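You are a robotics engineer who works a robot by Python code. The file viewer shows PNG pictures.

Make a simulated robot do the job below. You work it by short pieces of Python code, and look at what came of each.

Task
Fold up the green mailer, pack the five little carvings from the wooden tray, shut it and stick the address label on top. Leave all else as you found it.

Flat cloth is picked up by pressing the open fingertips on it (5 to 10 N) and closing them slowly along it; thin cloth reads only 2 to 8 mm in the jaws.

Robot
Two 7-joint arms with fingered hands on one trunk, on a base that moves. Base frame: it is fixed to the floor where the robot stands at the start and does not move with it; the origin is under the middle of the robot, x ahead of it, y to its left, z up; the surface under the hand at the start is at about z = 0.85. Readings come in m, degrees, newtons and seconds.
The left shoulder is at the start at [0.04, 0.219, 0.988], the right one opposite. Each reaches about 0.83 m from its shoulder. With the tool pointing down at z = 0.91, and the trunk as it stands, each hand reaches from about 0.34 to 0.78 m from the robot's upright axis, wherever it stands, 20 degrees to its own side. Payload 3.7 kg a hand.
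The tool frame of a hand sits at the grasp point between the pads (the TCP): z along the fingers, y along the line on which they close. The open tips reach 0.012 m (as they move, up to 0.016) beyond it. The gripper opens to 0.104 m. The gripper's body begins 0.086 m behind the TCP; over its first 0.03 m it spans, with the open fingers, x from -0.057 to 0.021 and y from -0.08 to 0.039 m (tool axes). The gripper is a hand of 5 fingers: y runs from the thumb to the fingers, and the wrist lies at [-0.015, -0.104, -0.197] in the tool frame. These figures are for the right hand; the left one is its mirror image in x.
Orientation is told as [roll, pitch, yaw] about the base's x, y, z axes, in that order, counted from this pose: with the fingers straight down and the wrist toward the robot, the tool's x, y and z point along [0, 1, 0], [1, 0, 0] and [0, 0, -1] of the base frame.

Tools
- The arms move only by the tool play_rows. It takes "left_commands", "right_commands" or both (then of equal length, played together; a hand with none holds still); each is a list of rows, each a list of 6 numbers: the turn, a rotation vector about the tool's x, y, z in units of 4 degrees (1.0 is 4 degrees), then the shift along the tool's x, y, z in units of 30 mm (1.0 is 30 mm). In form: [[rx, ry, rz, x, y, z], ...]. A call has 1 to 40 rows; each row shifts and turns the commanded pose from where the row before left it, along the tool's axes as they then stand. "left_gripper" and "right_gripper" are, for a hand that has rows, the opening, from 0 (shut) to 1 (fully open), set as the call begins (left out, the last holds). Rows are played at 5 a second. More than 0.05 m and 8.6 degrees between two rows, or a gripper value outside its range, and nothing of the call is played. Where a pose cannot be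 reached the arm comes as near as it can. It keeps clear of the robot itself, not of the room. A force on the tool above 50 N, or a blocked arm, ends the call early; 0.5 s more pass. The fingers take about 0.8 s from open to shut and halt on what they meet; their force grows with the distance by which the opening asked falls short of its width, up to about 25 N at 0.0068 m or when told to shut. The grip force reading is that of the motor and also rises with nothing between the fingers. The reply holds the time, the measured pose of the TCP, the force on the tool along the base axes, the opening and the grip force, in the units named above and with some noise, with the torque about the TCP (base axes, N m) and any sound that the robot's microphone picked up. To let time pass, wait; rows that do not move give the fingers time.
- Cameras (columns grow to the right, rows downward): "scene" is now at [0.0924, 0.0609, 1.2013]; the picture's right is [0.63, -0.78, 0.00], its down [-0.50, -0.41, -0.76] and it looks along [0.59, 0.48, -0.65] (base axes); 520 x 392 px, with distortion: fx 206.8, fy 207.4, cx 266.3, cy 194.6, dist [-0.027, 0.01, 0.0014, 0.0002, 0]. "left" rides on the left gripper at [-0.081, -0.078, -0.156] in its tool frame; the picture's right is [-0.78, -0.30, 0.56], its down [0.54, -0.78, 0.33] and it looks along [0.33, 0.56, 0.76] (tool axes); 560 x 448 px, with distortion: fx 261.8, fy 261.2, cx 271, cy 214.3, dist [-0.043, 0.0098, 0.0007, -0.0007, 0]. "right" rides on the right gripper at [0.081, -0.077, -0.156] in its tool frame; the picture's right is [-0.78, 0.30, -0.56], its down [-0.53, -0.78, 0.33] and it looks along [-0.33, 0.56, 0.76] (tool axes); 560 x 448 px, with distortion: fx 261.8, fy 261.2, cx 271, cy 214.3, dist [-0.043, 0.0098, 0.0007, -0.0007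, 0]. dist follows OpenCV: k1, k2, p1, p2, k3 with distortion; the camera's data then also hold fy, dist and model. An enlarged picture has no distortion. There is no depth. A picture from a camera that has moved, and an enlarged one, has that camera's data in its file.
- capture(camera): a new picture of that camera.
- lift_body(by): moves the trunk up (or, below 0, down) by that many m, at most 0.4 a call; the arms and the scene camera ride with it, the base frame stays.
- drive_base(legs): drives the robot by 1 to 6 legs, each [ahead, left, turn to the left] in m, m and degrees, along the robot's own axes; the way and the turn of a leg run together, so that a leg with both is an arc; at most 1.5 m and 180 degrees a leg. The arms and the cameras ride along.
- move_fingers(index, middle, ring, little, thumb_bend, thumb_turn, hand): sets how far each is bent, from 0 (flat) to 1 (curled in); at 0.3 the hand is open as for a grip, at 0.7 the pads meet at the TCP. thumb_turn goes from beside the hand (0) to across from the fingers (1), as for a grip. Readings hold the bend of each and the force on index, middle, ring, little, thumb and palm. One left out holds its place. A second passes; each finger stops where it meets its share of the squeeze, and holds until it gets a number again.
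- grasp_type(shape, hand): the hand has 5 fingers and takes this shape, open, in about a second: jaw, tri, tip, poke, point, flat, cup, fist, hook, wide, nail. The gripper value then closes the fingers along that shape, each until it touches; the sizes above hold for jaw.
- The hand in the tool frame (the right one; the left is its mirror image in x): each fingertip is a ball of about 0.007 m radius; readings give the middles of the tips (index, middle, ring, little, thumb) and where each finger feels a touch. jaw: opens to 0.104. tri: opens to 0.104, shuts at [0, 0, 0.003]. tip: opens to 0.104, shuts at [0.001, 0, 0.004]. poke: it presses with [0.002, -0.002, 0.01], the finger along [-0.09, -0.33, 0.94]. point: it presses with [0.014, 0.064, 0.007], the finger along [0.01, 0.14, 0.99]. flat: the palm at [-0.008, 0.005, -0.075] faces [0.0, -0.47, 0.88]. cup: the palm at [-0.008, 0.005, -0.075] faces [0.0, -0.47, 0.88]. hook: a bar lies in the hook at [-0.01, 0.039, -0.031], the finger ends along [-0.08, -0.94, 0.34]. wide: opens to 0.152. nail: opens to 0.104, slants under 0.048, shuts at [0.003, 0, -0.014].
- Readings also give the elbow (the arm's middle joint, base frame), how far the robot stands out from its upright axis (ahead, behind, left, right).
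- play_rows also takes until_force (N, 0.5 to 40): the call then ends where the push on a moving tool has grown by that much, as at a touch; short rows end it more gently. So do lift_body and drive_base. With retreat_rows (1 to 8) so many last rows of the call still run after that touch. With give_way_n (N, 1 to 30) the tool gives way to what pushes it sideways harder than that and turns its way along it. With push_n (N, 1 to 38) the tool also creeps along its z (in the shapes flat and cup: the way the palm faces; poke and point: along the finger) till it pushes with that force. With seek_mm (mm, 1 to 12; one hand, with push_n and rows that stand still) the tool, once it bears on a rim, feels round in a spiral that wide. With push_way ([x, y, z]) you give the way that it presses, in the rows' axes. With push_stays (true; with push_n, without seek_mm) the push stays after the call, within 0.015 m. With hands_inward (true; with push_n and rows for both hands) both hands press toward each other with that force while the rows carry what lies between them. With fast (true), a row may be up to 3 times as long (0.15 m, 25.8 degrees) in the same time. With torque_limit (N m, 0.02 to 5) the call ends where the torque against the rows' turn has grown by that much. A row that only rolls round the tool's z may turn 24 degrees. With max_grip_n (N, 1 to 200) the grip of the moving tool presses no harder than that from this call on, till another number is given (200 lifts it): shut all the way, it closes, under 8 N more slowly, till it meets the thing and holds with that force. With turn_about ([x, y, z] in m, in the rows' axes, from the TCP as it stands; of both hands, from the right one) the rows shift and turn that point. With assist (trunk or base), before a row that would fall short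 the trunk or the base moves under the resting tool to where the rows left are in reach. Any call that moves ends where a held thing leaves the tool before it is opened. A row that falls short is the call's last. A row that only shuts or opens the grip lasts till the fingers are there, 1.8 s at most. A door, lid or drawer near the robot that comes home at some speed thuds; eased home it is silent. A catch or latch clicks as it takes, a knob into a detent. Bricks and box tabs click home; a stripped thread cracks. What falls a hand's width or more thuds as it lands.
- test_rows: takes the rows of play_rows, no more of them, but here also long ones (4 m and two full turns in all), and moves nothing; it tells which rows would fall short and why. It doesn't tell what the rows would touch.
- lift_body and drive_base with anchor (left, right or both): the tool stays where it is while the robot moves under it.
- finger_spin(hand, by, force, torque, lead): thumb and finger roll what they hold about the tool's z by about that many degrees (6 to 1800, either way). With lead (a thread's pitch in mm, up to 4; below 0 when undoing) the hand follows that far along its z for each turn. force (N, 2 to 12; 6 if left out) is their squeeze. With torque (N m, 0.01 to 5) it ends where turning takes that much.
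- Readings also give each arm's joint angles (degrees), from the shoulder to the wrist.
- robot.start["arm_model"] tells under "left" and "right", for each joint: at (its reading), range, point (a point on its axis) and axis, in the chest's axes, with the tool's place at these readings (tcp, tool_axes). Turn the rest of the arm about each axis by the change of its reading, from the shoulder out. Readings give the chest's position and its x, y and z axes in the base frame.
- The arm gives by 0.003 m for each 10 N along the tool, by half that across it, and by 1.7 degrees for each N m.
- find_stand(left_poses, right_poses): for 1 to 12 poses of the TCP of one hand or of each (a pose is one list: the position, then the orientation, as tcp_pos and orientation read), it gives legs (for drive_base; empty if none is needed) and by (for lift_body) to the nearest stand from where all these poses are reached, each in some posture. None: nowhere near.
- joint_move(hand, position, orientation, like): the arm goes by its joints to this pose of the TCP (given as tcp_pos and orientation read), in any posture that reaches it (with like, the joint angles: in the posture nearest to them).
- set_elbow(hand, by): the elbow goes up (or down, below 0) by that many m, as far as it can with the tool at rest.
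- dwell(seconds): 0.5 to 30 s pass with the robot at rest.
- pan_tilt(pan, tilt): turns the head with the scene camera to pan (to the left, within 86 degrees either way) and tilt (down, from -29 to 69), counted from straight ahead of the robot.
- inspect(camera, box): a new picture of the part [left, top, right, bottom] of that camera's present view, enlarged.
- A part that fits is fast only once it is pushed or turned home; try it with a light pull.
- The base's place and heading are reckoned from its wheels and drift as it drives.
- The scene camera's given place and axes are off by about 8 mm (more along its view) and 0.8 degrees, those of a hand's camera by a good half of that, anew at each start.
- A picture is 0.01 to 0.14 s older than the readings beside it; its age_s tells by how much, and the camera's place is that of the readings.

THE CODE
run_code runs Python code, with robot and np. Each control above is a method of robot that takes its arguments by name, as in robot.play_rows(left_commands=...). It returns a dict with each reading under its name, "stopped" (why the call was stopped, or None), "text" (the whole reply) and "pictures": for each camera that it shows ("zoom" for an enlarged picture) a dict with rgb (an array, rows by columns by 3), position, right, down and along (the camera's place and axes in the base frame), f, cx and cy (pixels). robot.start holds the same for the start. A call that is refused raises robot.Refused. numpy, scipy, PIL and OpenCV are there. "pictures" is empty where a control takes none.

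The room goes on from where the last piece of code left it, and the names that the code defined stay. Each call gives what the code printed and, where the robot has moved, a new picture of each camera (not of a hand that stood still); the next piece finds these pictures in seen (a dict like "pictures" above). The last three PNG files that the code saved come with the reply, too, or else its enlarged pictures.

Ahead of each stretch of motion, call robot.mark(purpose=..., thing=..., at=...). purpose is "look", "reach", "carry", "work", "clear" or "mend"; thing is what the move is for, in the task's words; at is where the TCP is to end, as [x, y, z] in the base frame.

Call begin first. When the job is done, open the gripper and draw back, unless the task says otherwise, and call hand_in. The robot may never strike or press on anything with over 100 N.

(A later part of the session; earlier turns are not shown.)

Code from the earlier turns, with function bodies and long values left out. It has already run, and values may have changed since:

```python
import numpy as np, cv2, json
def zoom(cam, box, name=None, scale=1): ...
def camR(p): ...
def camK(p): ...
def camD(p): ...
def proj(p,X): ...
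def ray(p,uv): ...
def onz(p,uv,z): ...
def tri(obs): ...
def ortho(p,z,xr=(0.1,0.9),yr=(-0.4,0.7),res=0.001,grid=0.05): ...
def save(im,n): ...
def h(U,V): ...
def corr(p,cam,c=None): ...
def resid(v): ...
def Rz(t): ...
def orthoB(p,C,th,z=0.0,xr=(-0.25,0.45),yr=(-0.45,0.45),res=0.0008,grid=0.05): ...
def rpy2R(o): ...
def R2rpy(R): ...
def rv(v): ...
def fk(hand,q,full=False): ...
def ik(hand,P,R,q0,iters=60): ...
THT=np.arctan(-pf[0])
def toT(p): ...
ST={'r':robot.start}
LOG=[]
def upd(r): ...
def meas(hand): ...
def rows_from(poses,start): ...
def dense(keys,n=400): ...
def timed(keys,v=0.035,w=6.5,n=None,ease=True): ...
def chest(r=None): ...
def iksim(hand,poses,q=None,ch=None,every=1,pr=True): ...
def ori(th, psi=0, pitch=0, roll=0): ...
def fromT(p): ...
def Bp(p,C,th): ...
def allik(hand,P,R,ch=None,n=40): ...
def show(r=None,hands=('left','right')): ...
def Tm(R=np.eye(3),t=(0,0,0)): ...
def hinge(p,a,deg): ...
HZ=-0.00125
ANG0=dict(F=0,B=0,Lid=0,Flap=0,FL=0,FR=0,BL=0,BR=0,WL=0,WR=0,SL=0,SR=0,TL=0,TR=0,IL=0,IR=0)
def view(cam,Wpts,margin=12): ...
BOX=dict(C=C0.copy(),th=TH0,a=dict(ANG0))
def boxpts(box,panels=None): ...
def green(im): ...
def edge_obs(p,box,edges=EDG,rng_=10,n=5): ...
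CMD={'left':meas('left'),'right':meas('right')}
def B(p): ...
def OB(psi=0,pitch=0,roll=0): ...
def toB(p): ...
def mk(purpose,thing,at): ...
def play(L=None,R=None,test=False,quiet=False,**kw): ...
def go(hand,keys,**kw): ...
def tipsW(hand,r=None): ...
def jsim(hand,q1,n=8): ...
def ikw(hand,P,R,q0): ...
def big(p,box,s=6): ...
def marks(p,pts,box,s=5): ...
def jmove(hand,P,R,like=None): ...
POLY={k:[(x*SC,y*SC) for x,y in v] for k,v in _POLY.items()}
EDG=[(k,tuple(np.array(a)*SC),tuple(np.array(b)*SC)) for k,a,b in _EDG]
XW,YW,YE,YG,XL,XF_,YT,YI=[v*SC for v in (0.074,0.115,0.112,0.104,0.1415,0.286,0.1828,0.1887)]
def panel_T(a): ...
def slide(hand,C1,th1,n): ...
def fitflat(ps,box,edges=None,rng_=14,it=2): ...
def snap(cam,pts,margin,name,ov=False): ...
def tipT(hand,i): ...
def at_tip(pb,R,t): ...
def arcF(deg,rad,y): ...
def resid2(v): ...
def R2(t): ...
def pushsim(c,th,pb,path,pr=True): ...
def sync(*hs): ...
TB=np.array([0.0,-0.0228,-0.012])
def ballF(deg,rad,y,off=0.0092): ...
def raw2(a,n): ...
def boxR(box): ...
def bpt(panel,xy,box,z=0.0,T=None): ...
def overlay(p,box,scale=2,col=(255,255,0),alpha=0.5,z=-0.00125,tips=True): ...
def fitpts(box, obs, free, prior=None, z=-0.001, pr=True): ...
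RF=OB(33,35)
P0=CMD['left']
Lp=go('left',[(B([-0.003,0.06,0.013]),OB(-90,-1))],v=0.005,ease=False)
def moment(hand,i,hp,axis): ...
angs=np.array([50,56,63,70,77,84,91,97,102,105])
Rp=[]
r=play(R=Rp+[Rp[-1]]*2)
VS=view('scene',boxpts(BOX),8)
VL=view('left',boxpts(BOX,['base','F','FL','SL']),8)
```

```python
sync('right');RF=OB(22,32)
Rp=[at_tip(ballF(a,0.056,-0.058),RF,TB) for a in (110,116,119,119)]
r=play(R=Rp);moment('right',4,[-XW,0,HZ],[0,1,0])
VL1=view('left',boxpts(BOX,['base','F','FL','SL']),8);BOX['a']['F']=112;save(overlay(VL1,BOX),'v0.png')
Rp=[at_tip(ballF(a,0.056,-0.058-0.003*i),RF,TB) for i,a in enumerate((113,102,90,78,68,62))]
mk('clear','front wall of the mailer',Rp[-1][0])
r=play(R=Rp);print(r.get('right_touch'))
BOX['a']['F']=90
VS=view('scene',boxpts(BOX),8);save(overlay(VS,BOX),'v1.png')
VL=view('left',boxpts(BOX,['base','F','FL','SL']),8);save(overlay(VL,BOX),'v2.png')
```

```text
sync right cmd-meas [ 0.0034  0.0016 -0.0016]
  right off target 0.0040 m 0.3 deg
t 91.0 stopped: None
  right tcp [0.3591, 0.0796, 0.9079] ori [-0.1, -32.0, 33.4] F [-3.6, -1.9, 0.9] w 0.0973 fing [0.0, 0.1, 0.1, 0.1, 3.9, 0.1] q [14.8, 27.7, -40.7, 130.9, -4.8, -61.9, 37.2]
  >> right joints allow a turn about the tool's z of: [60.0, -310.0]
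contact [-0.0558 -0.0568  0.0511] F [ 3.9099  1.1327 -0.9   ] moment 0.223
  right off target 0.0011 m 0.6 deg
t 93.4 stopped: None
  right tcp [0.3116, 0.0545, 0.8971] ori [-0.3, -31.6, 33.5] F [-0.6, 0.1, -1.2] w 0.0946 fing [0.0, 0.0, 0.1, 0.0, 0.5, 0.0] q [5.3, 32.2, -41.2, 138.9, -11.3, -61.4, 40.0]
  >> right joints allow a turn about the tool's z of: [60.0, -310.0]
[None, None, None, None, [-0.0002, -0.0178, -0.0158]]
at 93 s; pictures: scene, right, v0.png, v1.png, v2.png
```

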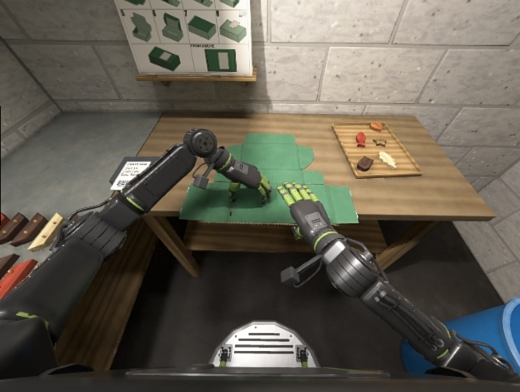

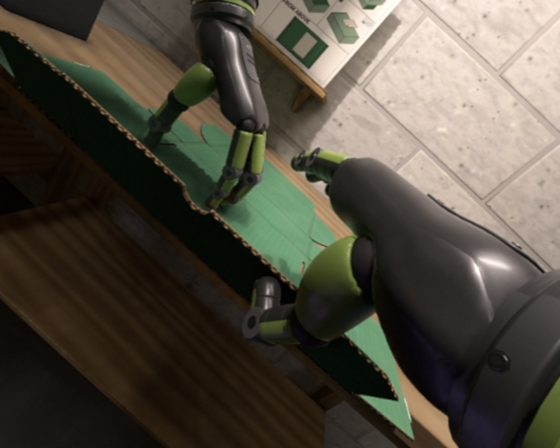

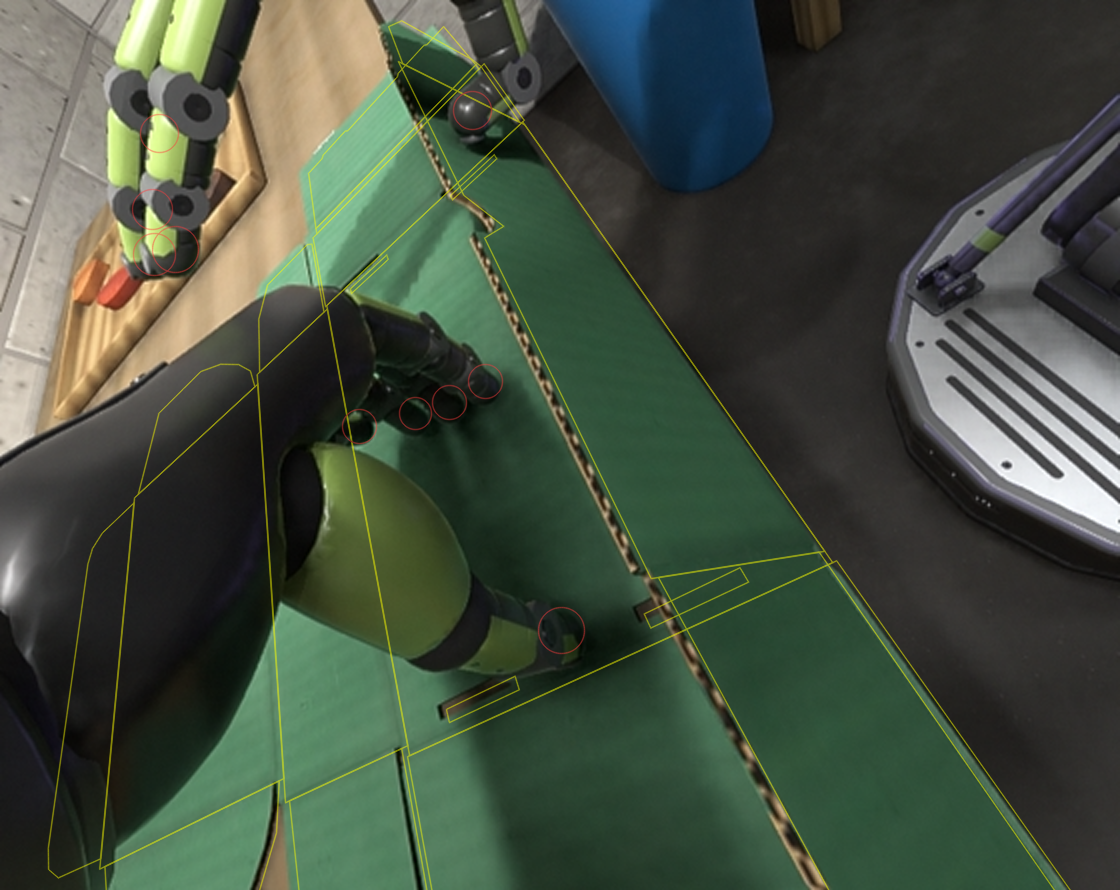

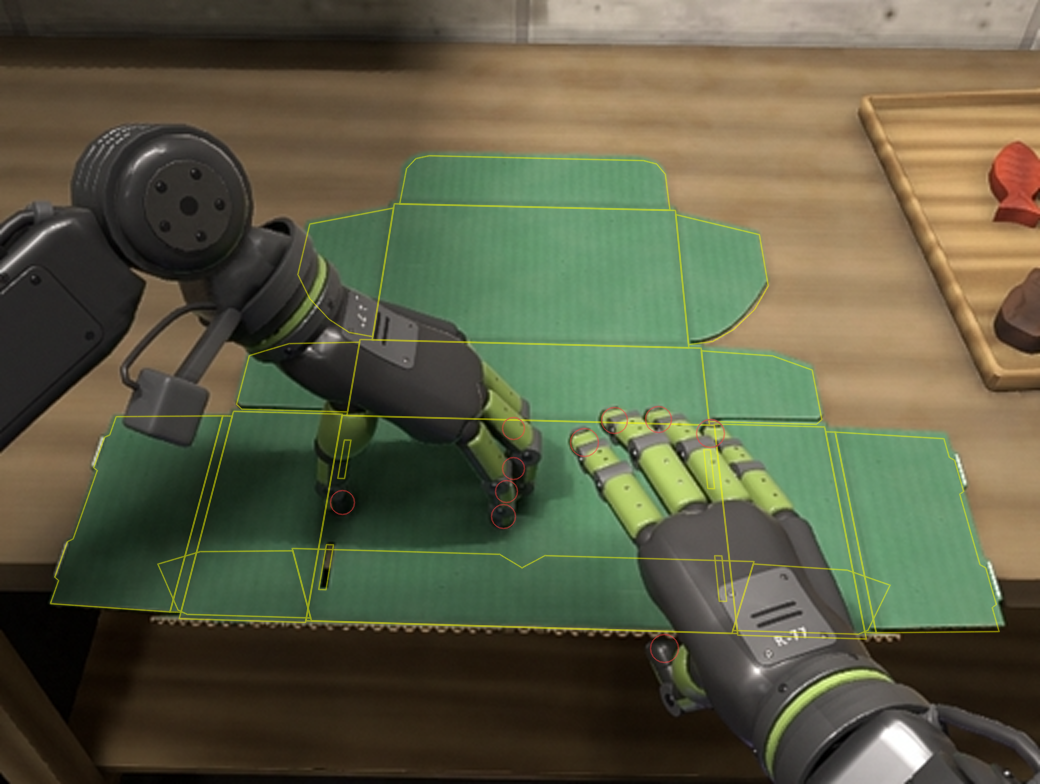

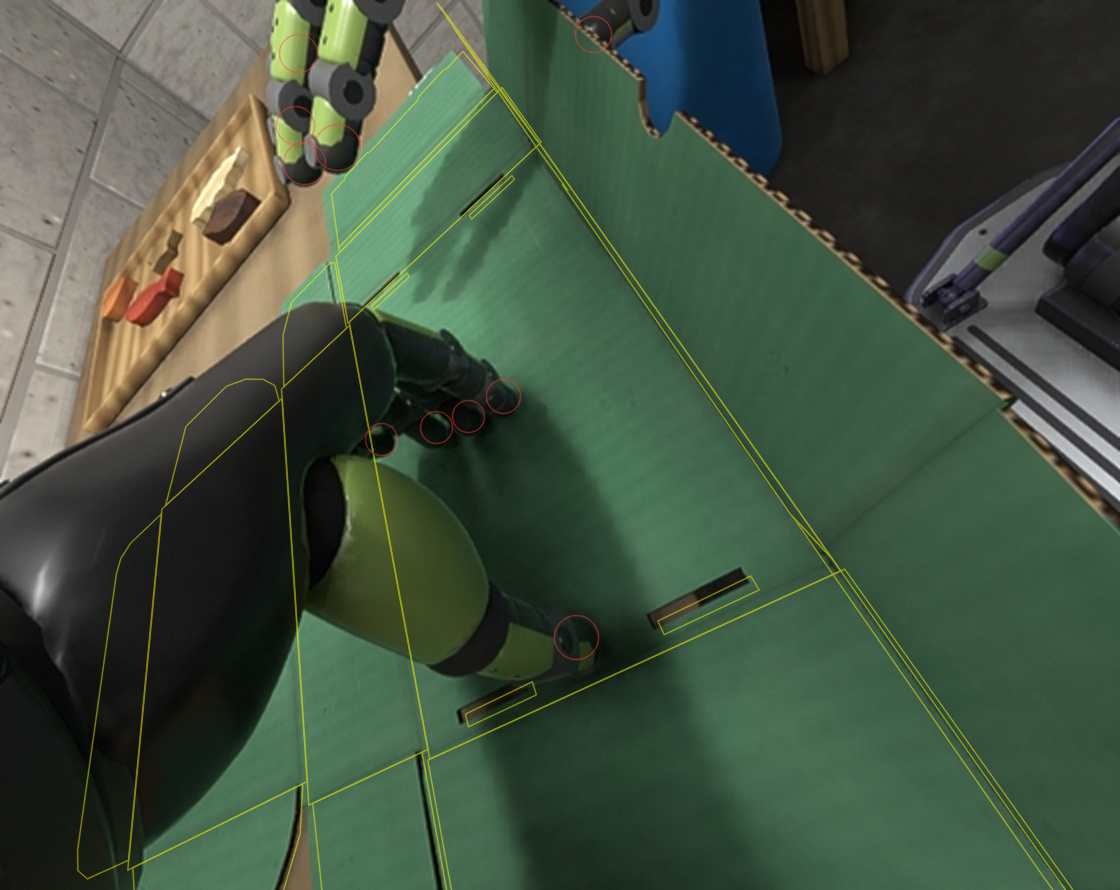

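```python
def sync(*hs):
    for hd in hs or ('left','right'):
        P,R=meas(hd)
        t=robot.test_rows(**{hd+'_commands':[[0,0,0,0,0,0]]})
        W=np.array(t[hd+' fingertips at the last pose, as now bent (base frame)']);tp=np.array(ST['r'][hd+'_fingertips'])
        d=(W-(tp@R.T+P)).mean(0);CMD[hd]=(P+d,R)
sync()
P,R=CMD['left'];ex=Rz(BOX['th'])[:,0]
mk('work','front wall of the mailer',at_tip(ballF(160,0.054,-0.075),OB(22,25),TB)[0])
r=play(L=[(P+ex*d,R) for d in (0.003,0.009,0.014,0.016)],push_n=20,push_stays=True);print(toB(tipsW('left')))
angs=np.array([70,82,94,106,117,127,136,144,151,156,160,161,161,161])
Rp=[]
for a in angs:
    t=np.clip((a-110)/50,0,1)
    Rp.append(at_tip(ballF(a,0.056-0.003*t,-0.068-0.01*t,0.0092+0.002*t),OB(22,32-8*t),TB))
play(R=Rp,test=True)
r=play(R=Rp);moment('right',4,[-XW,0,HZ],[0,1,0]);print(r['left_force'])
BOX['a']['F']=155
VS=view('scene',boxpts(BOX),8);save(overlay(VS,BOX),'v1.png')
VL=view('left',boxpts(BOX,['base','F','FL','SL']),8);save(overlay(VL,BOX),'v2.png')
```

```text
left off target 0.0144 m 0.4 deg
t 94.6 stopped: None
  left tcp [0.3834, 0.1938, 0.8632] ori [0.3, -0.1, -79.0] F [-6.7, -1.5, 19.0] w 0.0847 fing [0.1, 13.5, 0.0, 0.1, 5.9, 0.0] q [54.7, 22.3, -50.6, 78.6, 81.2, -80.0, -51.3]
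  >> left joints allow a turn about the tool's z of: [110.0, -130.0]
[[0.0043 0.0099 0.0082]
 [0.0195 0.0107 0.0096]
 [0.037  0.0072 0.0118]
 [0.054  0.0081 0.0277]
 [0.0083 0.1088 0.0085]]
TEST 14 rows: every row is in reach
right fingertips at the last pose, as now bent (base frame): [[0.448, 0.114, 0.923], [0.466, 0.102, 0.92], [0.471, 0.081, 0.923], [0.464, 0.054, 0.933], [0.368, 0.052, 0.88]]
  right off target 0.0102 m 0.5 deg
t 97.4 stopped: None
  right tcp [0.3904, 0.0668, 0.886] ori [0.2, -24.5, 33.7] F [-9.4, -0.9, 12.8] w 0.0926 fing [0.0, 0.0, 0.1, 0.1, 16.1, 0.0] q [21.6, 30.0, -40.1, 123.6, 7.3, -63.5, 35.1]
  >> right joints allow a turn about the tool's z of: [70.0, -280.0]
contact [-0.0246 -0.0738  0.0361] F [  9.3878  -1.0196 -12.8   ] moment 1.006
[0.3, 0.7, 19.0]
at 97 s; pictures: scene, right, left, v1.png, v2.png
```

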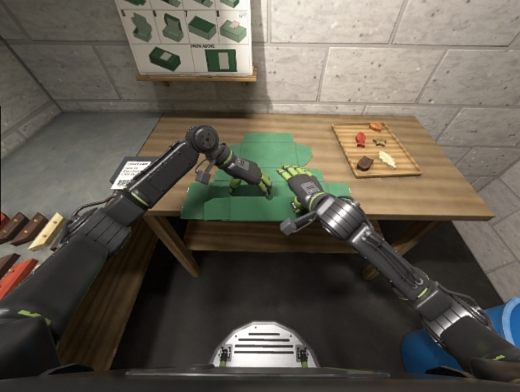

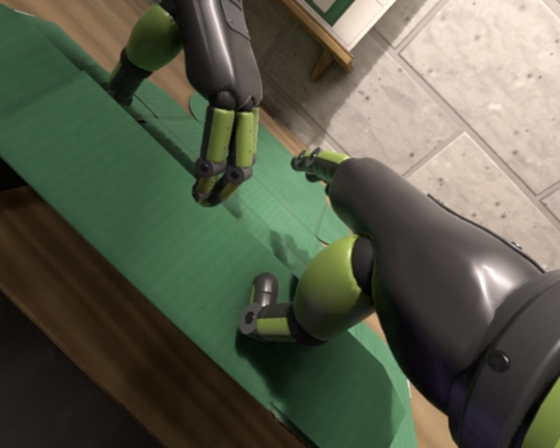

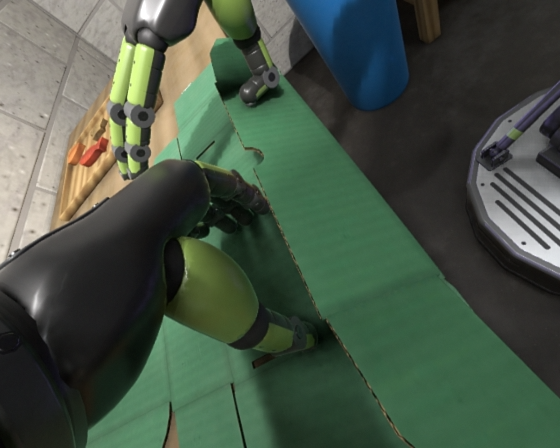

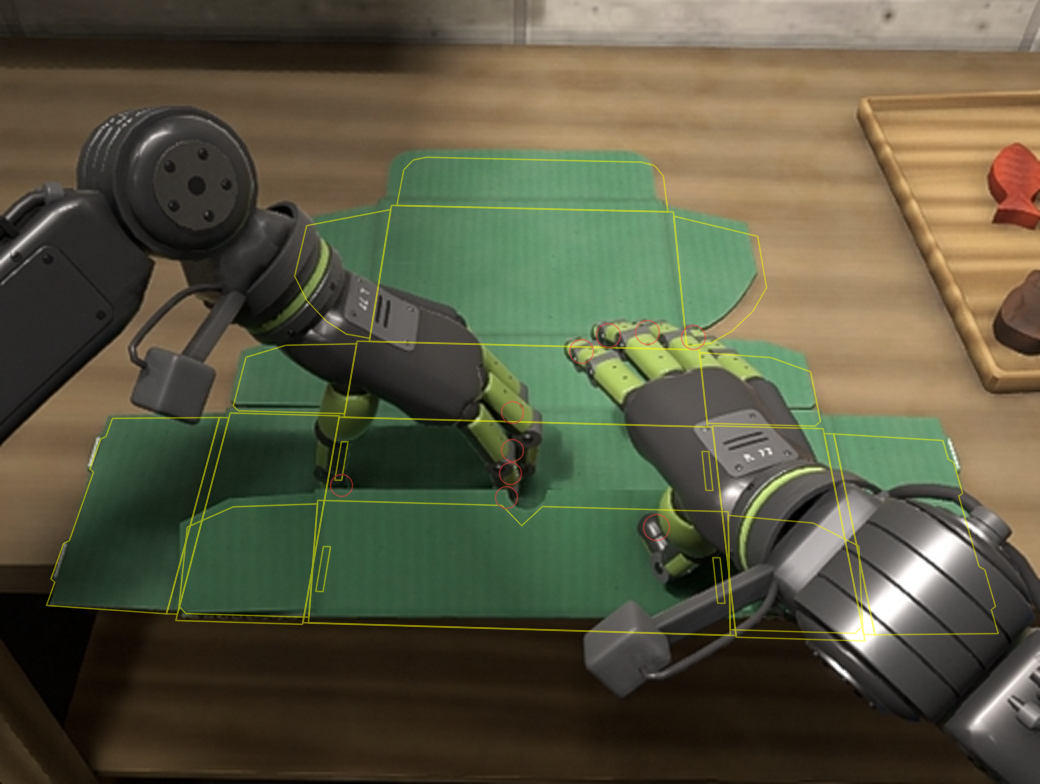

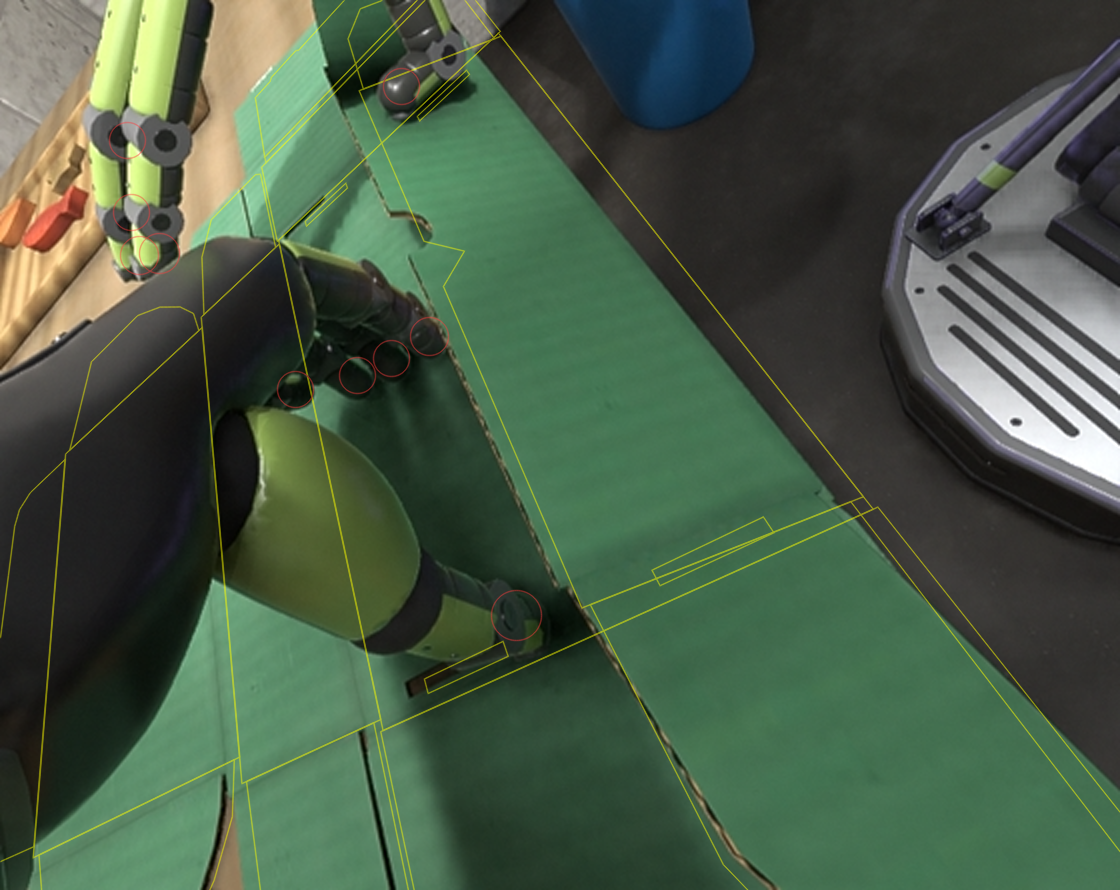

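```python
print(ST['r']['left_finger forces'],ST['r'].get('left_touch'))
obs=[(VS,{'notchL':(510,490),'notchR':(550,490),'FtopL':(318,489),'earF1L':(228,494),'IFL':(48,600),'IBL':(108,417),'IBR':(939,418),'W1R':(747,223),'W2R':(756,270),'earB2R':(803,356),'earB3R':(811,405),'lidtopL':(386,203),'lidtopR':(663,203),'baseFL':(310,613)}),
(VL,{'slotBR':(311,211),'FtopL':(570,588),'FtopR':(328,70),'notchL':(409,256),'notchR':(388,214),'baseFL':(828,497)})]
bb=fitpts(BOX,obs,['x','y','th','F'])
BOX.update(bb)
sync('right')
Rp=[at_tip(ballF(a,0.056,-0.072,0.011),OB(22,p),TB) for a,p in ((138,25),(126,27),(113,29),(100,31),(88,32),(77,32),(68,32),(62,32))]
mk('clear','front wall of the mailer',Rp[-1][0])
r=play(R=Rp);print(r.get('right_touch'))
BOX['a']['F']=80
VS=view('scene',boxpts(BOX),8);save(overlay(VS,BOX),'v1.png')
VL=view('left',boxpts(BOX,['base','F','FL','SL']),8);save(overlay(VL,BOX),'v2.png')
```

```text
[0.4, 12.3, 0.0, 0.0, 6.0, 0.0] [[-0.0093, 0.0534, 0.0107], [0.0087, 0.0508, 0.0112], None, None, [-0.0038, -0.0547, 0.0099]]
C T [0.4146 0.0415 0.8512] th 13.4 pit 0.0 rol 0.0 {'F': 139.1}
 px res med 1.1 max 4.4
  right off target 0.0019 m 0.7 deg
t 99.3 stopped: None
  right tcp [0.3237, 0.0547, 0.8953] ori [-0.4, -31.5, 35.2] F [0.0, 0.5, -0.2] w 0.0938 fing [0.1, 0.0, 0.0, 0.0, 0.0, 0.1] q [7.9, 33.9, -40.5, 137.1, -6.8, -59.4, 39.4]
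  >> right joints allow a turn about the tool's z of: [60.0, -310.0]
None
at 99 s; pictures: scene, right, v1.png, v2.png
```

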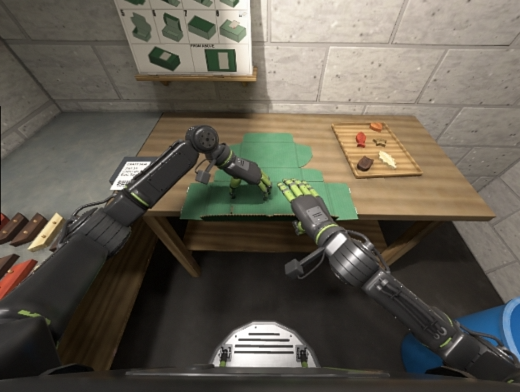

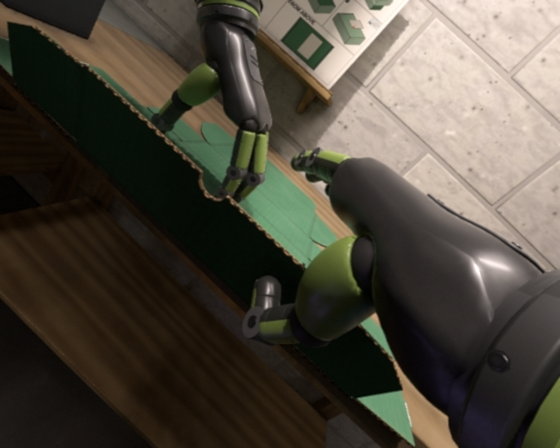

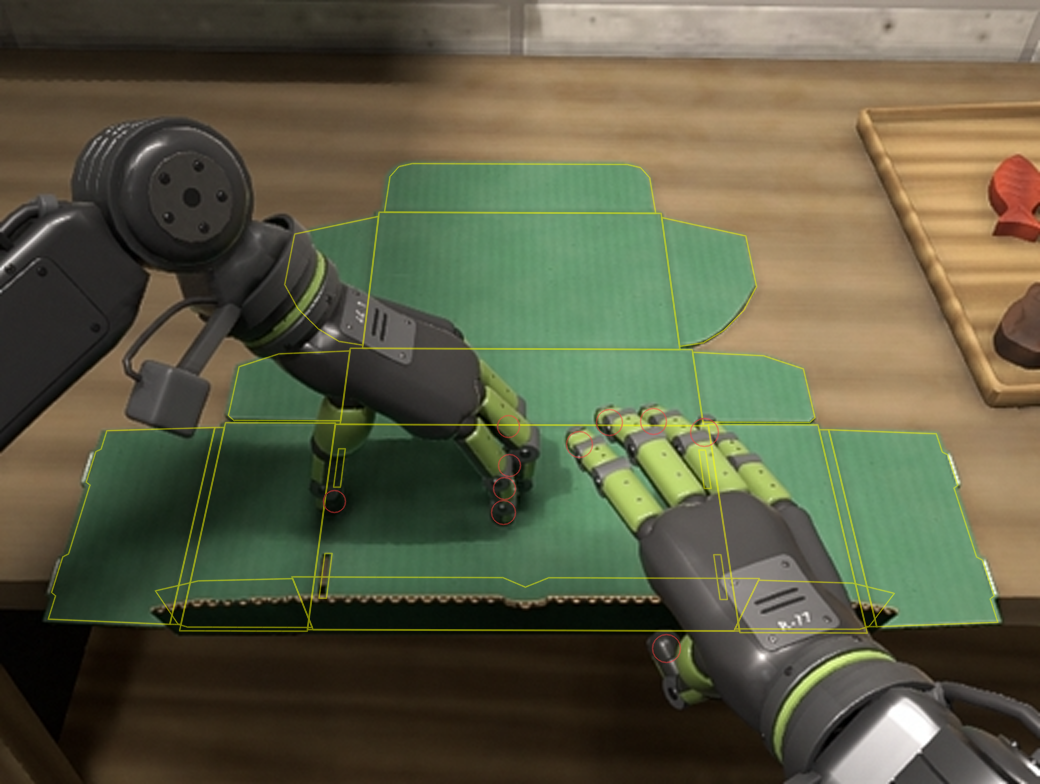

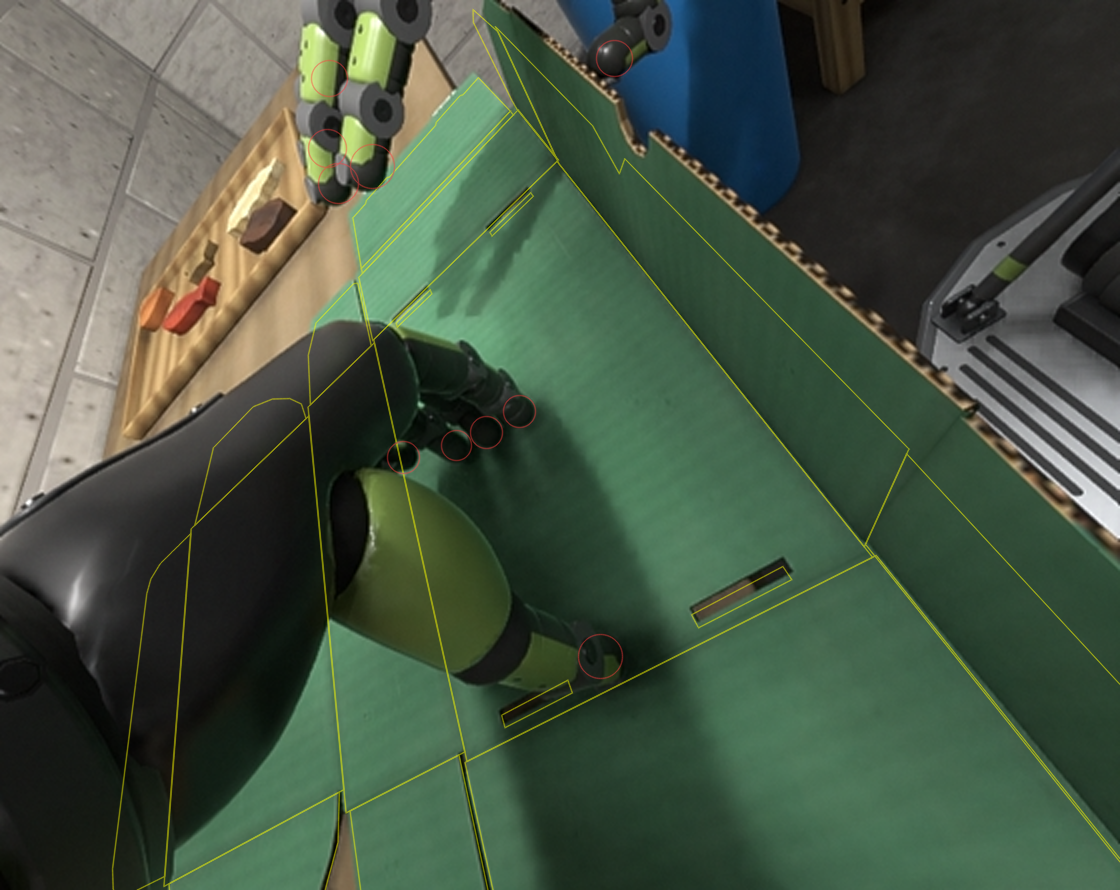

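```python
import re
for t in LOG[-9:]:
    d=dict(l.split(': ',1) for l in t.split('\n') if ': ' in l)
    print(d['time'],d['right_force'],d['right_finger forces'],d['right_tcp_pos'],d['right_fingertips'][-28:])
obs=[(VS,{'notchL':(504,599),'notchR':(548,599),'earF2L':(152,607),'earF2R':(896,610),'IFL':(46,619),'IBL':(104,431),'IBR':(937,433),'IFR':(1000,620),'W1R':(746,236),'W2R':(756,286),'lidtopL':(381,212),'lidtopR':(660,213),'baseFL':(311,629)}),
(VL,{'slotBR':(413,305),'slotFR':(509,209),'slotFL':(741,591),'FtopL':(972,408),'notchL':(656,133),'notchR':(617,96),'baseFL':(868,548),'baseFR':(556,160)})]
bb=fitpts(BOX,obs,['x','y','th','F']);BOX.update(bb)
VR=view('right',boxpts(BOX,['F','FL','FR']),8);save(overlay(VR,BOX),'v0.png')
```

```text
83.3 [-0.1, -0.1, -0.7] [0.0, 0.1, 0.0, 0.0, 0.0, 0.1] [0.2901, 0.0435, 0.8384] , [0.0018, -0.0239, -0.015]]
85.7 [-1.3, -1.4, -6.5] [0.0, 0.0, 0.0, 0.1, 5.0, 0.0] [0.2998, 0.0436, 0.8859]  [0.0019, -0.0285, -0.0141]]
86.8 [-0.2, -0.4, -5.1] [0.0, 0.0, 0.1, 0.0, 4.6, 0.0] [0.2995, 0.0436, 0.8862]  [0.0019, -0.0285, -0.0141]]
89.7 [-4.0, -2.3, 0.4] [0.0, 0.1, 0.1, 0.1, 4.0, 0.1] [0.3456, 0.0754, 0.9099]  [0.0009, -0.0269, -0.0148]]
91.0 [-3.6, -1.9, 0.9] [0.0, 0.1, 0.1, 0.1, 3.9, 0.1] [0.3591, 0.0796, 0.9079]  [0.0016, -0.0271, -0.0144]]
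93.4 [-0.6, 0.1, -1.2] [0.0, 0.0, 0.1, 0.0, 0.5, 0.0] [0.3116, 0.0545, 0.8971]  [0.0029, -0.0234, -0.0152]]
94.6 [0.4, 0.1, 0.7] [0.0, 0.0, 0.1, 0.0, 0.1, 0.1] [0.3112, 0.0543, 0.8974]  [0.0029, -0.0234, -0.0152]]
97.4 [-9.4, -0.9, 12.8] [0.0, 0.0, 0.1, 0.1, 16.1, 0.0] [0.3904, 0.0668, 0.886]  [0.0048, -0.0228, -0.0154]]
99.3 [0.0, 0.5, -0.2] [0.1, 0.0, 0.0, 0.0, 0.0, 0.1] [0.3237, 0.0547, 0.8953]  [0.0017, -0.0242, -0.0143]]
C T [0.4143 0.0405 0.8512] th 13.5 pit 0.0 rol 0.0 {'F': 70.9}
 px res med 0.6 max 3.7
at 99 s; pictures: v0.png
```

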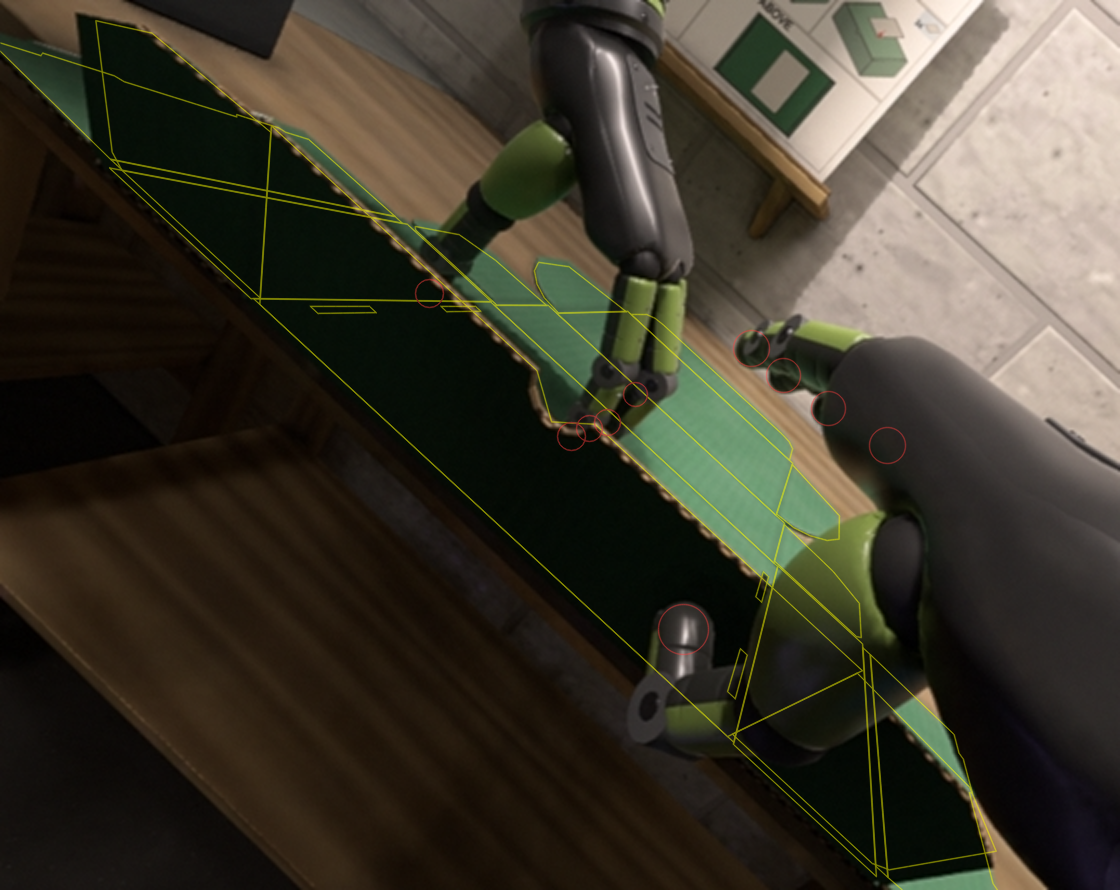

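```python
MCP=np.array([[0.007,0.024,-0.070],[-0.011,0.026,-0.070],[-0.028,0.024,-0.072],[-0.044,0.018,-0.078]])
FL_=[(0.040,0.022,0.022),(0.044,0.025,0.023),(0.041,0.023,0.022),(0.033,0.019,0.020)]
def finger_chain(i,tip):
    m=MCP[i];d=np.array([tip[1]-m[1],tip[2]-m[2]]);L=FL_[i];D=min(np.linalg.norm(d),sum(L)-1e-4)
    def end(a): return L[0]*np.array([1,0])+L[1]*np.array([np.cos(a),np.sin(a)])+L[2]*np.array([np.cos(1.7*a),np.sin(1.7*a)])
    aa=np.linspace(0,2,200);a=aa[np.argmin([abs(np.linalg.norm(end(x))-D) for x in aa])]
    e=end(a);b=np.arctan2(d[1],d[0])-np.arctan2(e[1],e[0])
    p1=L[0]*np.array([np.cos(b),np.sin(b)]);p2=p1+L[1]*np.array([np.cos(b+a),np.sin(b+a)])
    f=lambda p,t:np.array([m[0]+(tip[0]-m[0])*t,m[1]+p[0],m[2]+p[1]])
    return [m,f(p1,.5),f(p2,.75),np.array(tip)]
def hand_caps(hand,tips=None):
    tp=np.array(ST['r'][hand+'_fingertips'] if tips is None else tips,float).copy();s=1 if hand=='right' else -1
    tp[:,0]*=s;C=[]
    for i,n in enumerate(('index','middle','ring','little')):
        c=finger_chain(i,tp[i]);C+=[(n+'1',c[0],c[1],0.0095),(n+'2',c[1],c[2],0.0085),(n+'3',c[2],c[3],0.0072)]
    t=tp[4];base=np.array([0.006,-0.03,-0.092])
    if t[2]<-0.008 and t[1]>-0.04: ip=t+[-0.002,-0.023,-0.003];mc=np.array([0.001,-0.044,-0.045]);t=t+[-0.001,0.001,0.003]
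    else: ip=t+(base-t)*0.2+[0,-0.003,0];mc=t+(base-t)*0.48+[-0.002,-0.004,0];t=t+[0,-0.002,0.002]
    C+=[('thumb3',ip,t,0.008),('thumbIP',ip-[0.004,0,0],ip+[0.004,0,0],0.009),('thumb2',mc,ip,0.009),('thenar',base,mc+(base-mc)*0.35,0.016)]
    for x in(0.006,-0.017,-0.041): C.append(('palm',np.array([x,0.017,-0.077]),np.array([-0.015+(x+0.017)*0.6,-0.05,-0.128]),0.016))
    C+=[('wrist',np.array([-0.015,-0.068,-0.148]),np.array([-0.015,-0.104,-0.197]),0.04),('camera',np.array([0.084,-0.083,-0.166]),np.array([0.084,-0.083,-0.166]),0.024),('camarm',np.array([0.08,-0.083,-0.166]),np.array([0.0,-0.085,-0.17]),0.008)]
    m=np.array([s,1,1]);return [(n,a*m,b*m,r) for n,a,b,r in C]
def cap_pts(caps,pose):
    P,R=pose;pts=[];rad=[];nm=[]
    for n,a,b,r in caps:
        k=max(2,int(np.linalg.norm(b-a)/0.003)+1);pts.append(np.linspace(a,b,k));rad+=[r]*k;nm+=[n]*k
    return np.vstack(pts)@R.T+P,np.array(rad),nm
def poly_dist(q,poly):
    v=np.array(poly);w=np.roll(v,-1,0);e=w-v
    d=q[:,None,:2]-v[None];t=np.clip((d*e).sum(2)/(e*e).sum(1),0,1);dd=np.linalg.norm(d-t[...,None]*e,axis=2).min(1)
    x,y=q[:,0:1],q[:,1:2];cr=((v[:,1]>y)!=(w[:,1]>y))&(x<e[:,0]*(y-v[:,1])/np.where(np.abs(e[:,1])<1e-12,1e-12,e[:,1])+v[:,0])
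    dd[cr.sum(1)%2==1]=0;return np.hypot(dd,q[:,2]-HZ)-0.00125
def clear(caps,pose,box,panels=None,lim=0.012,table=True):
    W,rad,nm=cap_pts(caps,pose);T=panel_T(box['a']);Q=(W-box['C'])@boxR(box);out=[]
    for k in panels or POLY:
        q=(Q-T[k][:3,3])@T[k][:3,:3];d=poly_dist(q,POLY[k])-rad;j=d.argmin()
        if d[j]<lim: out.append((k,nm[j],round(float(d[j])*1000,1)))
    if table:
        Wt=toT(W);d=np.hypot(np.maximum(0,0.367-Wt[:,0]),np.maximum(0,Wt[:,2]-0.8487))-rad;j=d.argmin()
        if d[j]<lim: out.append(('table',nm[j],round(float(d[j])*1000,1)))
    return sorted(out,key=lambda o:o[2])
def hh(cl,pl,cr,pr_):
    A,ra,na=cap_pts(cl,pl);Bq,rb,nb=cap_pts(cr,pr_);d=np.linalg.norm(A[:,None]-Bq[None],axis=2)-ra[:,None]-rb[None]
    i,j=np.unravel_index(d.argmin(),d.shape);return na[i],nb[j],round(float(d[i,j])*1000,1)
def drawcaps(p,im,scale=2):
    for hd in('left','right'):
        W,rad,nm=cap_pts(hand_caps(hd),meas(hd))
        for w,r_ in list(zip(W,rad))[::4]:
            d=(w-p['position'])@p['along']
            if d>0.04:
                u=(proj(p,w)[0]+.5)*scale-.5
                if np.abs(u).max()<3000: cv2.circle(im,(int(u[0]),int(u[1])),int(r_*p['f']*scale/d),(255,120,120),1,cv2.LINE_AA)
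    return im
save(drawcaps(VS,overlay(VS,BOX,tips=False)),'v0.png');save(drawcaps(VR,overlay(VR,BOX,tips=False)),'v1.png')
def tilted(box,deg,**a):
    xe=0.367-toT(box['C'])[0];b=dict(box,a=dict(box['a'],**a),pit=-deg);pv=np.array([xe,0,-0.0025])
    b['C']=Bp(pv,box['C'],box['th'])-boxR(b)@pv;return b
cR=hand_caps('right');cL=hand_caps('left');IT=tipT('right',0);LTH=tipT('left',4);print(IT,LTH)
bt=tilted(BOX,14,B=-3.5,Lid=-1.5)
for nm,pb,Rr in [('wait',[0.168,-0.183,0.016],OB(62,3)),('in',[0.194,-0.134,0.016],OB(62,3))]:
    ps=at_tip(pb,Rr,IT);print(nm,clear(cR,ps,bt),clear(cR,ps,BOX));iksim('right',[ps],q=np.array([60,30,-50,60,70,-60,-40.]))
for z,b in((0.008,BOX),(0.003,bt)):
    ps=at_tip([-0.066,0.06,z],OB(-45,22),LTH);print(clear(cL,ps,b,lim=0.02));iksim('left',[ps])
```

```text
[ 0.0098  0.085  -0.0124] [-0.0023 -0.0503  0.0028]
wait [('table', 'thumb3', 3.7)] [('table', 'thumb3', 3.7)]
0 [ 65.  27. -43.  34.  87. -74. -71.] err 0.000 elbow [ 0.28 -0.24  1.06]
in [('WR', 'index2', -3.7), ('table', 'thumb3', 3.7)] [('WR', 'middle3', 3.0), ('table', 'thumb3', 3.7)]
0 [ 71.  17. -44.  19.  85. -71. -74.] err 0.000 elbow [ 0.3  -0.18  1.08]
[('base', 'thumb3', -2.6), ('F', 'thumbIP', 0.7), ('table', 'thumb3', 13.5)]
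0 [ 27.  29. -42. 117.  34. -55.  10.] err 0.000 elbow [0.   0.42 0.92]
[('base', 'thumb3', -3.0), ('F', 'thumb3', 2.6), ('table', 'thumb3', 12.2)]
0 [ 27.  29. -42. 116.  34. -55.  10.] err 0.000 elbow [-0.    0.42  0.92]
at 99 s; pictures: v0.png, v1.png
```

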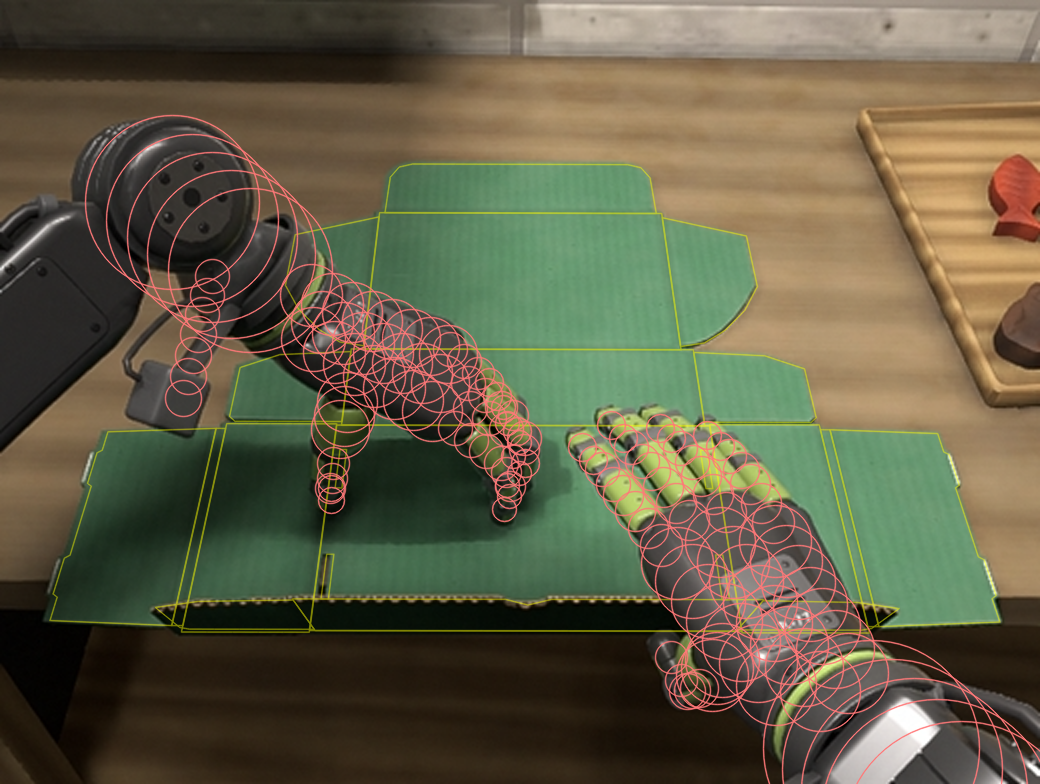

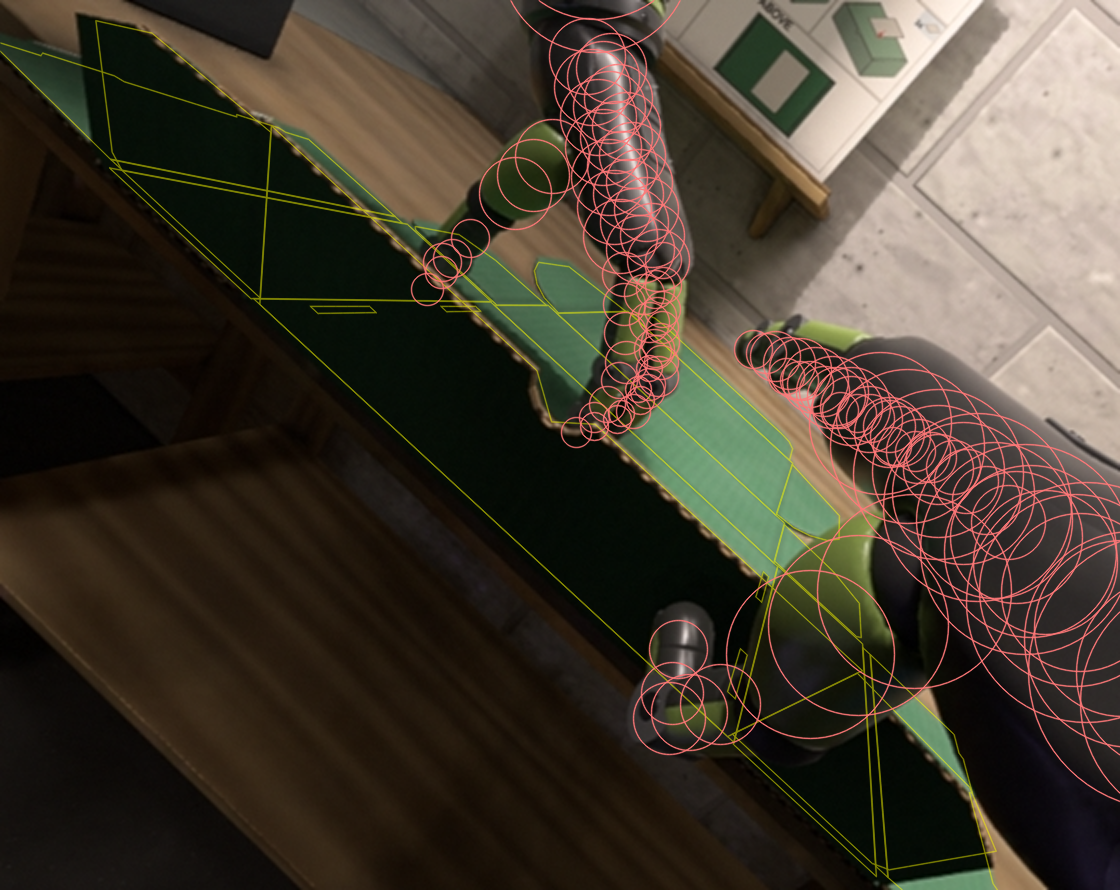

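```python
def chk(hand,poses,box=None,lim=0.004,caps=None,skip=()):
    caps=caps or hand_caps(hand);bad={}
    for i,ps in enumerate(poses):
        c=[x for x in clear(caps,ps,box or BOX,lim=lim) if x[0] not in skip]
        if c: bad[i]=c[:2]
    print(hand,'near:',bad if bad else 'clear')
sync()
RW=OB(57,3);RLt=OB(-45,22)
Pm,Rm=meas('left')
Lp=go('left',[(Pm+[0,0,0.012],Rm),at_tip([-0.035,0.085,0.03],OB(-68,11),LTH),at_tip([-0.062,0.062,0.024],RLt,LTH),at_tip([-0.0645,0.06,0.015],RLt,LTH)],n=17)
Rp=go('right',[at_tip([-0.125,-0.085,0.07],OB(25,30),TB),at_tip([-0.105,-0.12,0.10],OB(30,25),TB),at_tip([-0.02,-0.2,0.085],OB(45,12),TB),at_tip([0.155,-0.182,0.045],RW,IT),at_tip([0.166,-0.180,0.016],RW,IT)],n=17)
chk('left',Lp);chk('right',Rp);print(min((hh(cL,a,cR,b) for a,b in zip(Lp,Rp)),key=lambda x:x[2]))
t=play(L=Lp,R=Rp,test=True)
```

```text
left near: {0: [('base', 'thumb3', -4.0), ('SL', 'thumb3', -3.3)]}
right near: {16: [('table', 'thumb3', 3.7)]}
('index1', 'index3', 63.0)
TEST 17 rows: every row is in reach
left fingertips at the last pose, as now bent (base frame): [[0.395, 0.124, 0.902], [0.404, 0.139, 0.903], [0.413, 0.152, 0.906], [0.416, 0.169, 0.921], [0.318, 0.177, 0.867]]
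right fingertips at the last pose, as now bent (base frame): [[0.599, -0.003, 0.867], [0.62, -0.002, 0.862], [0.637, -0.015, 0.867], [0.649, -0.036, 0.883], [0.57, -0.108, 0.863]]
at 99 s; pictures: scene
```

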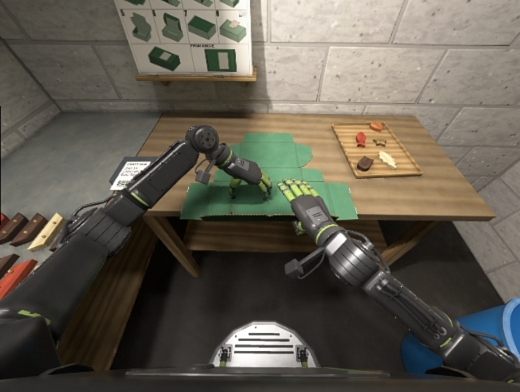

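```python
VT=view('scene',[fromT([0.5,-0.2,0.86]),fromT([0.85,-0.2,0.86]),fromT([0.85,-0.5,0.86]),fromT([0.5,-0.5,0.86])],6)
save(orthoB(VT,np.array([0,0,0.0]),THT,z=0.862,xr=(0.46,0.88),yr=(-0.54,-0.16),res=0.0005,grid=0.02),'v0.png');raw2(VT,'v1.png')
W,rad,nm=cap_pts(cR,Rp[-1]);low=W[:,2]-rad<0.875
print([(n,np.round(toT(w),3)) for n,w in zip(np.array(nm)[low],W[low]) if n.startswith('thumb')][::3])
```

```text
[(np.str_('thumb3'), array([ 0.519, -0.255,  0.865])), (np.str_('thumb3'), array([ 0.524, -0.247,  0.863])), (np.str_('thumb3'), array([ 0.528, -0.239,  0.862])), (np.str_('thumbIP'), array([ 0.522, -0.257,  0.865])), (np.str_('thumb2'), array([ 0.519, -0.254,  0.884])), (np.str_('thumb2'), array([ 0.519, -0.254,  0.874])), (np.str_('thumb2'), array([ 0.519, -0.255,  0.865]))]
at 99 s; pictures: v0.png, v1.png
```

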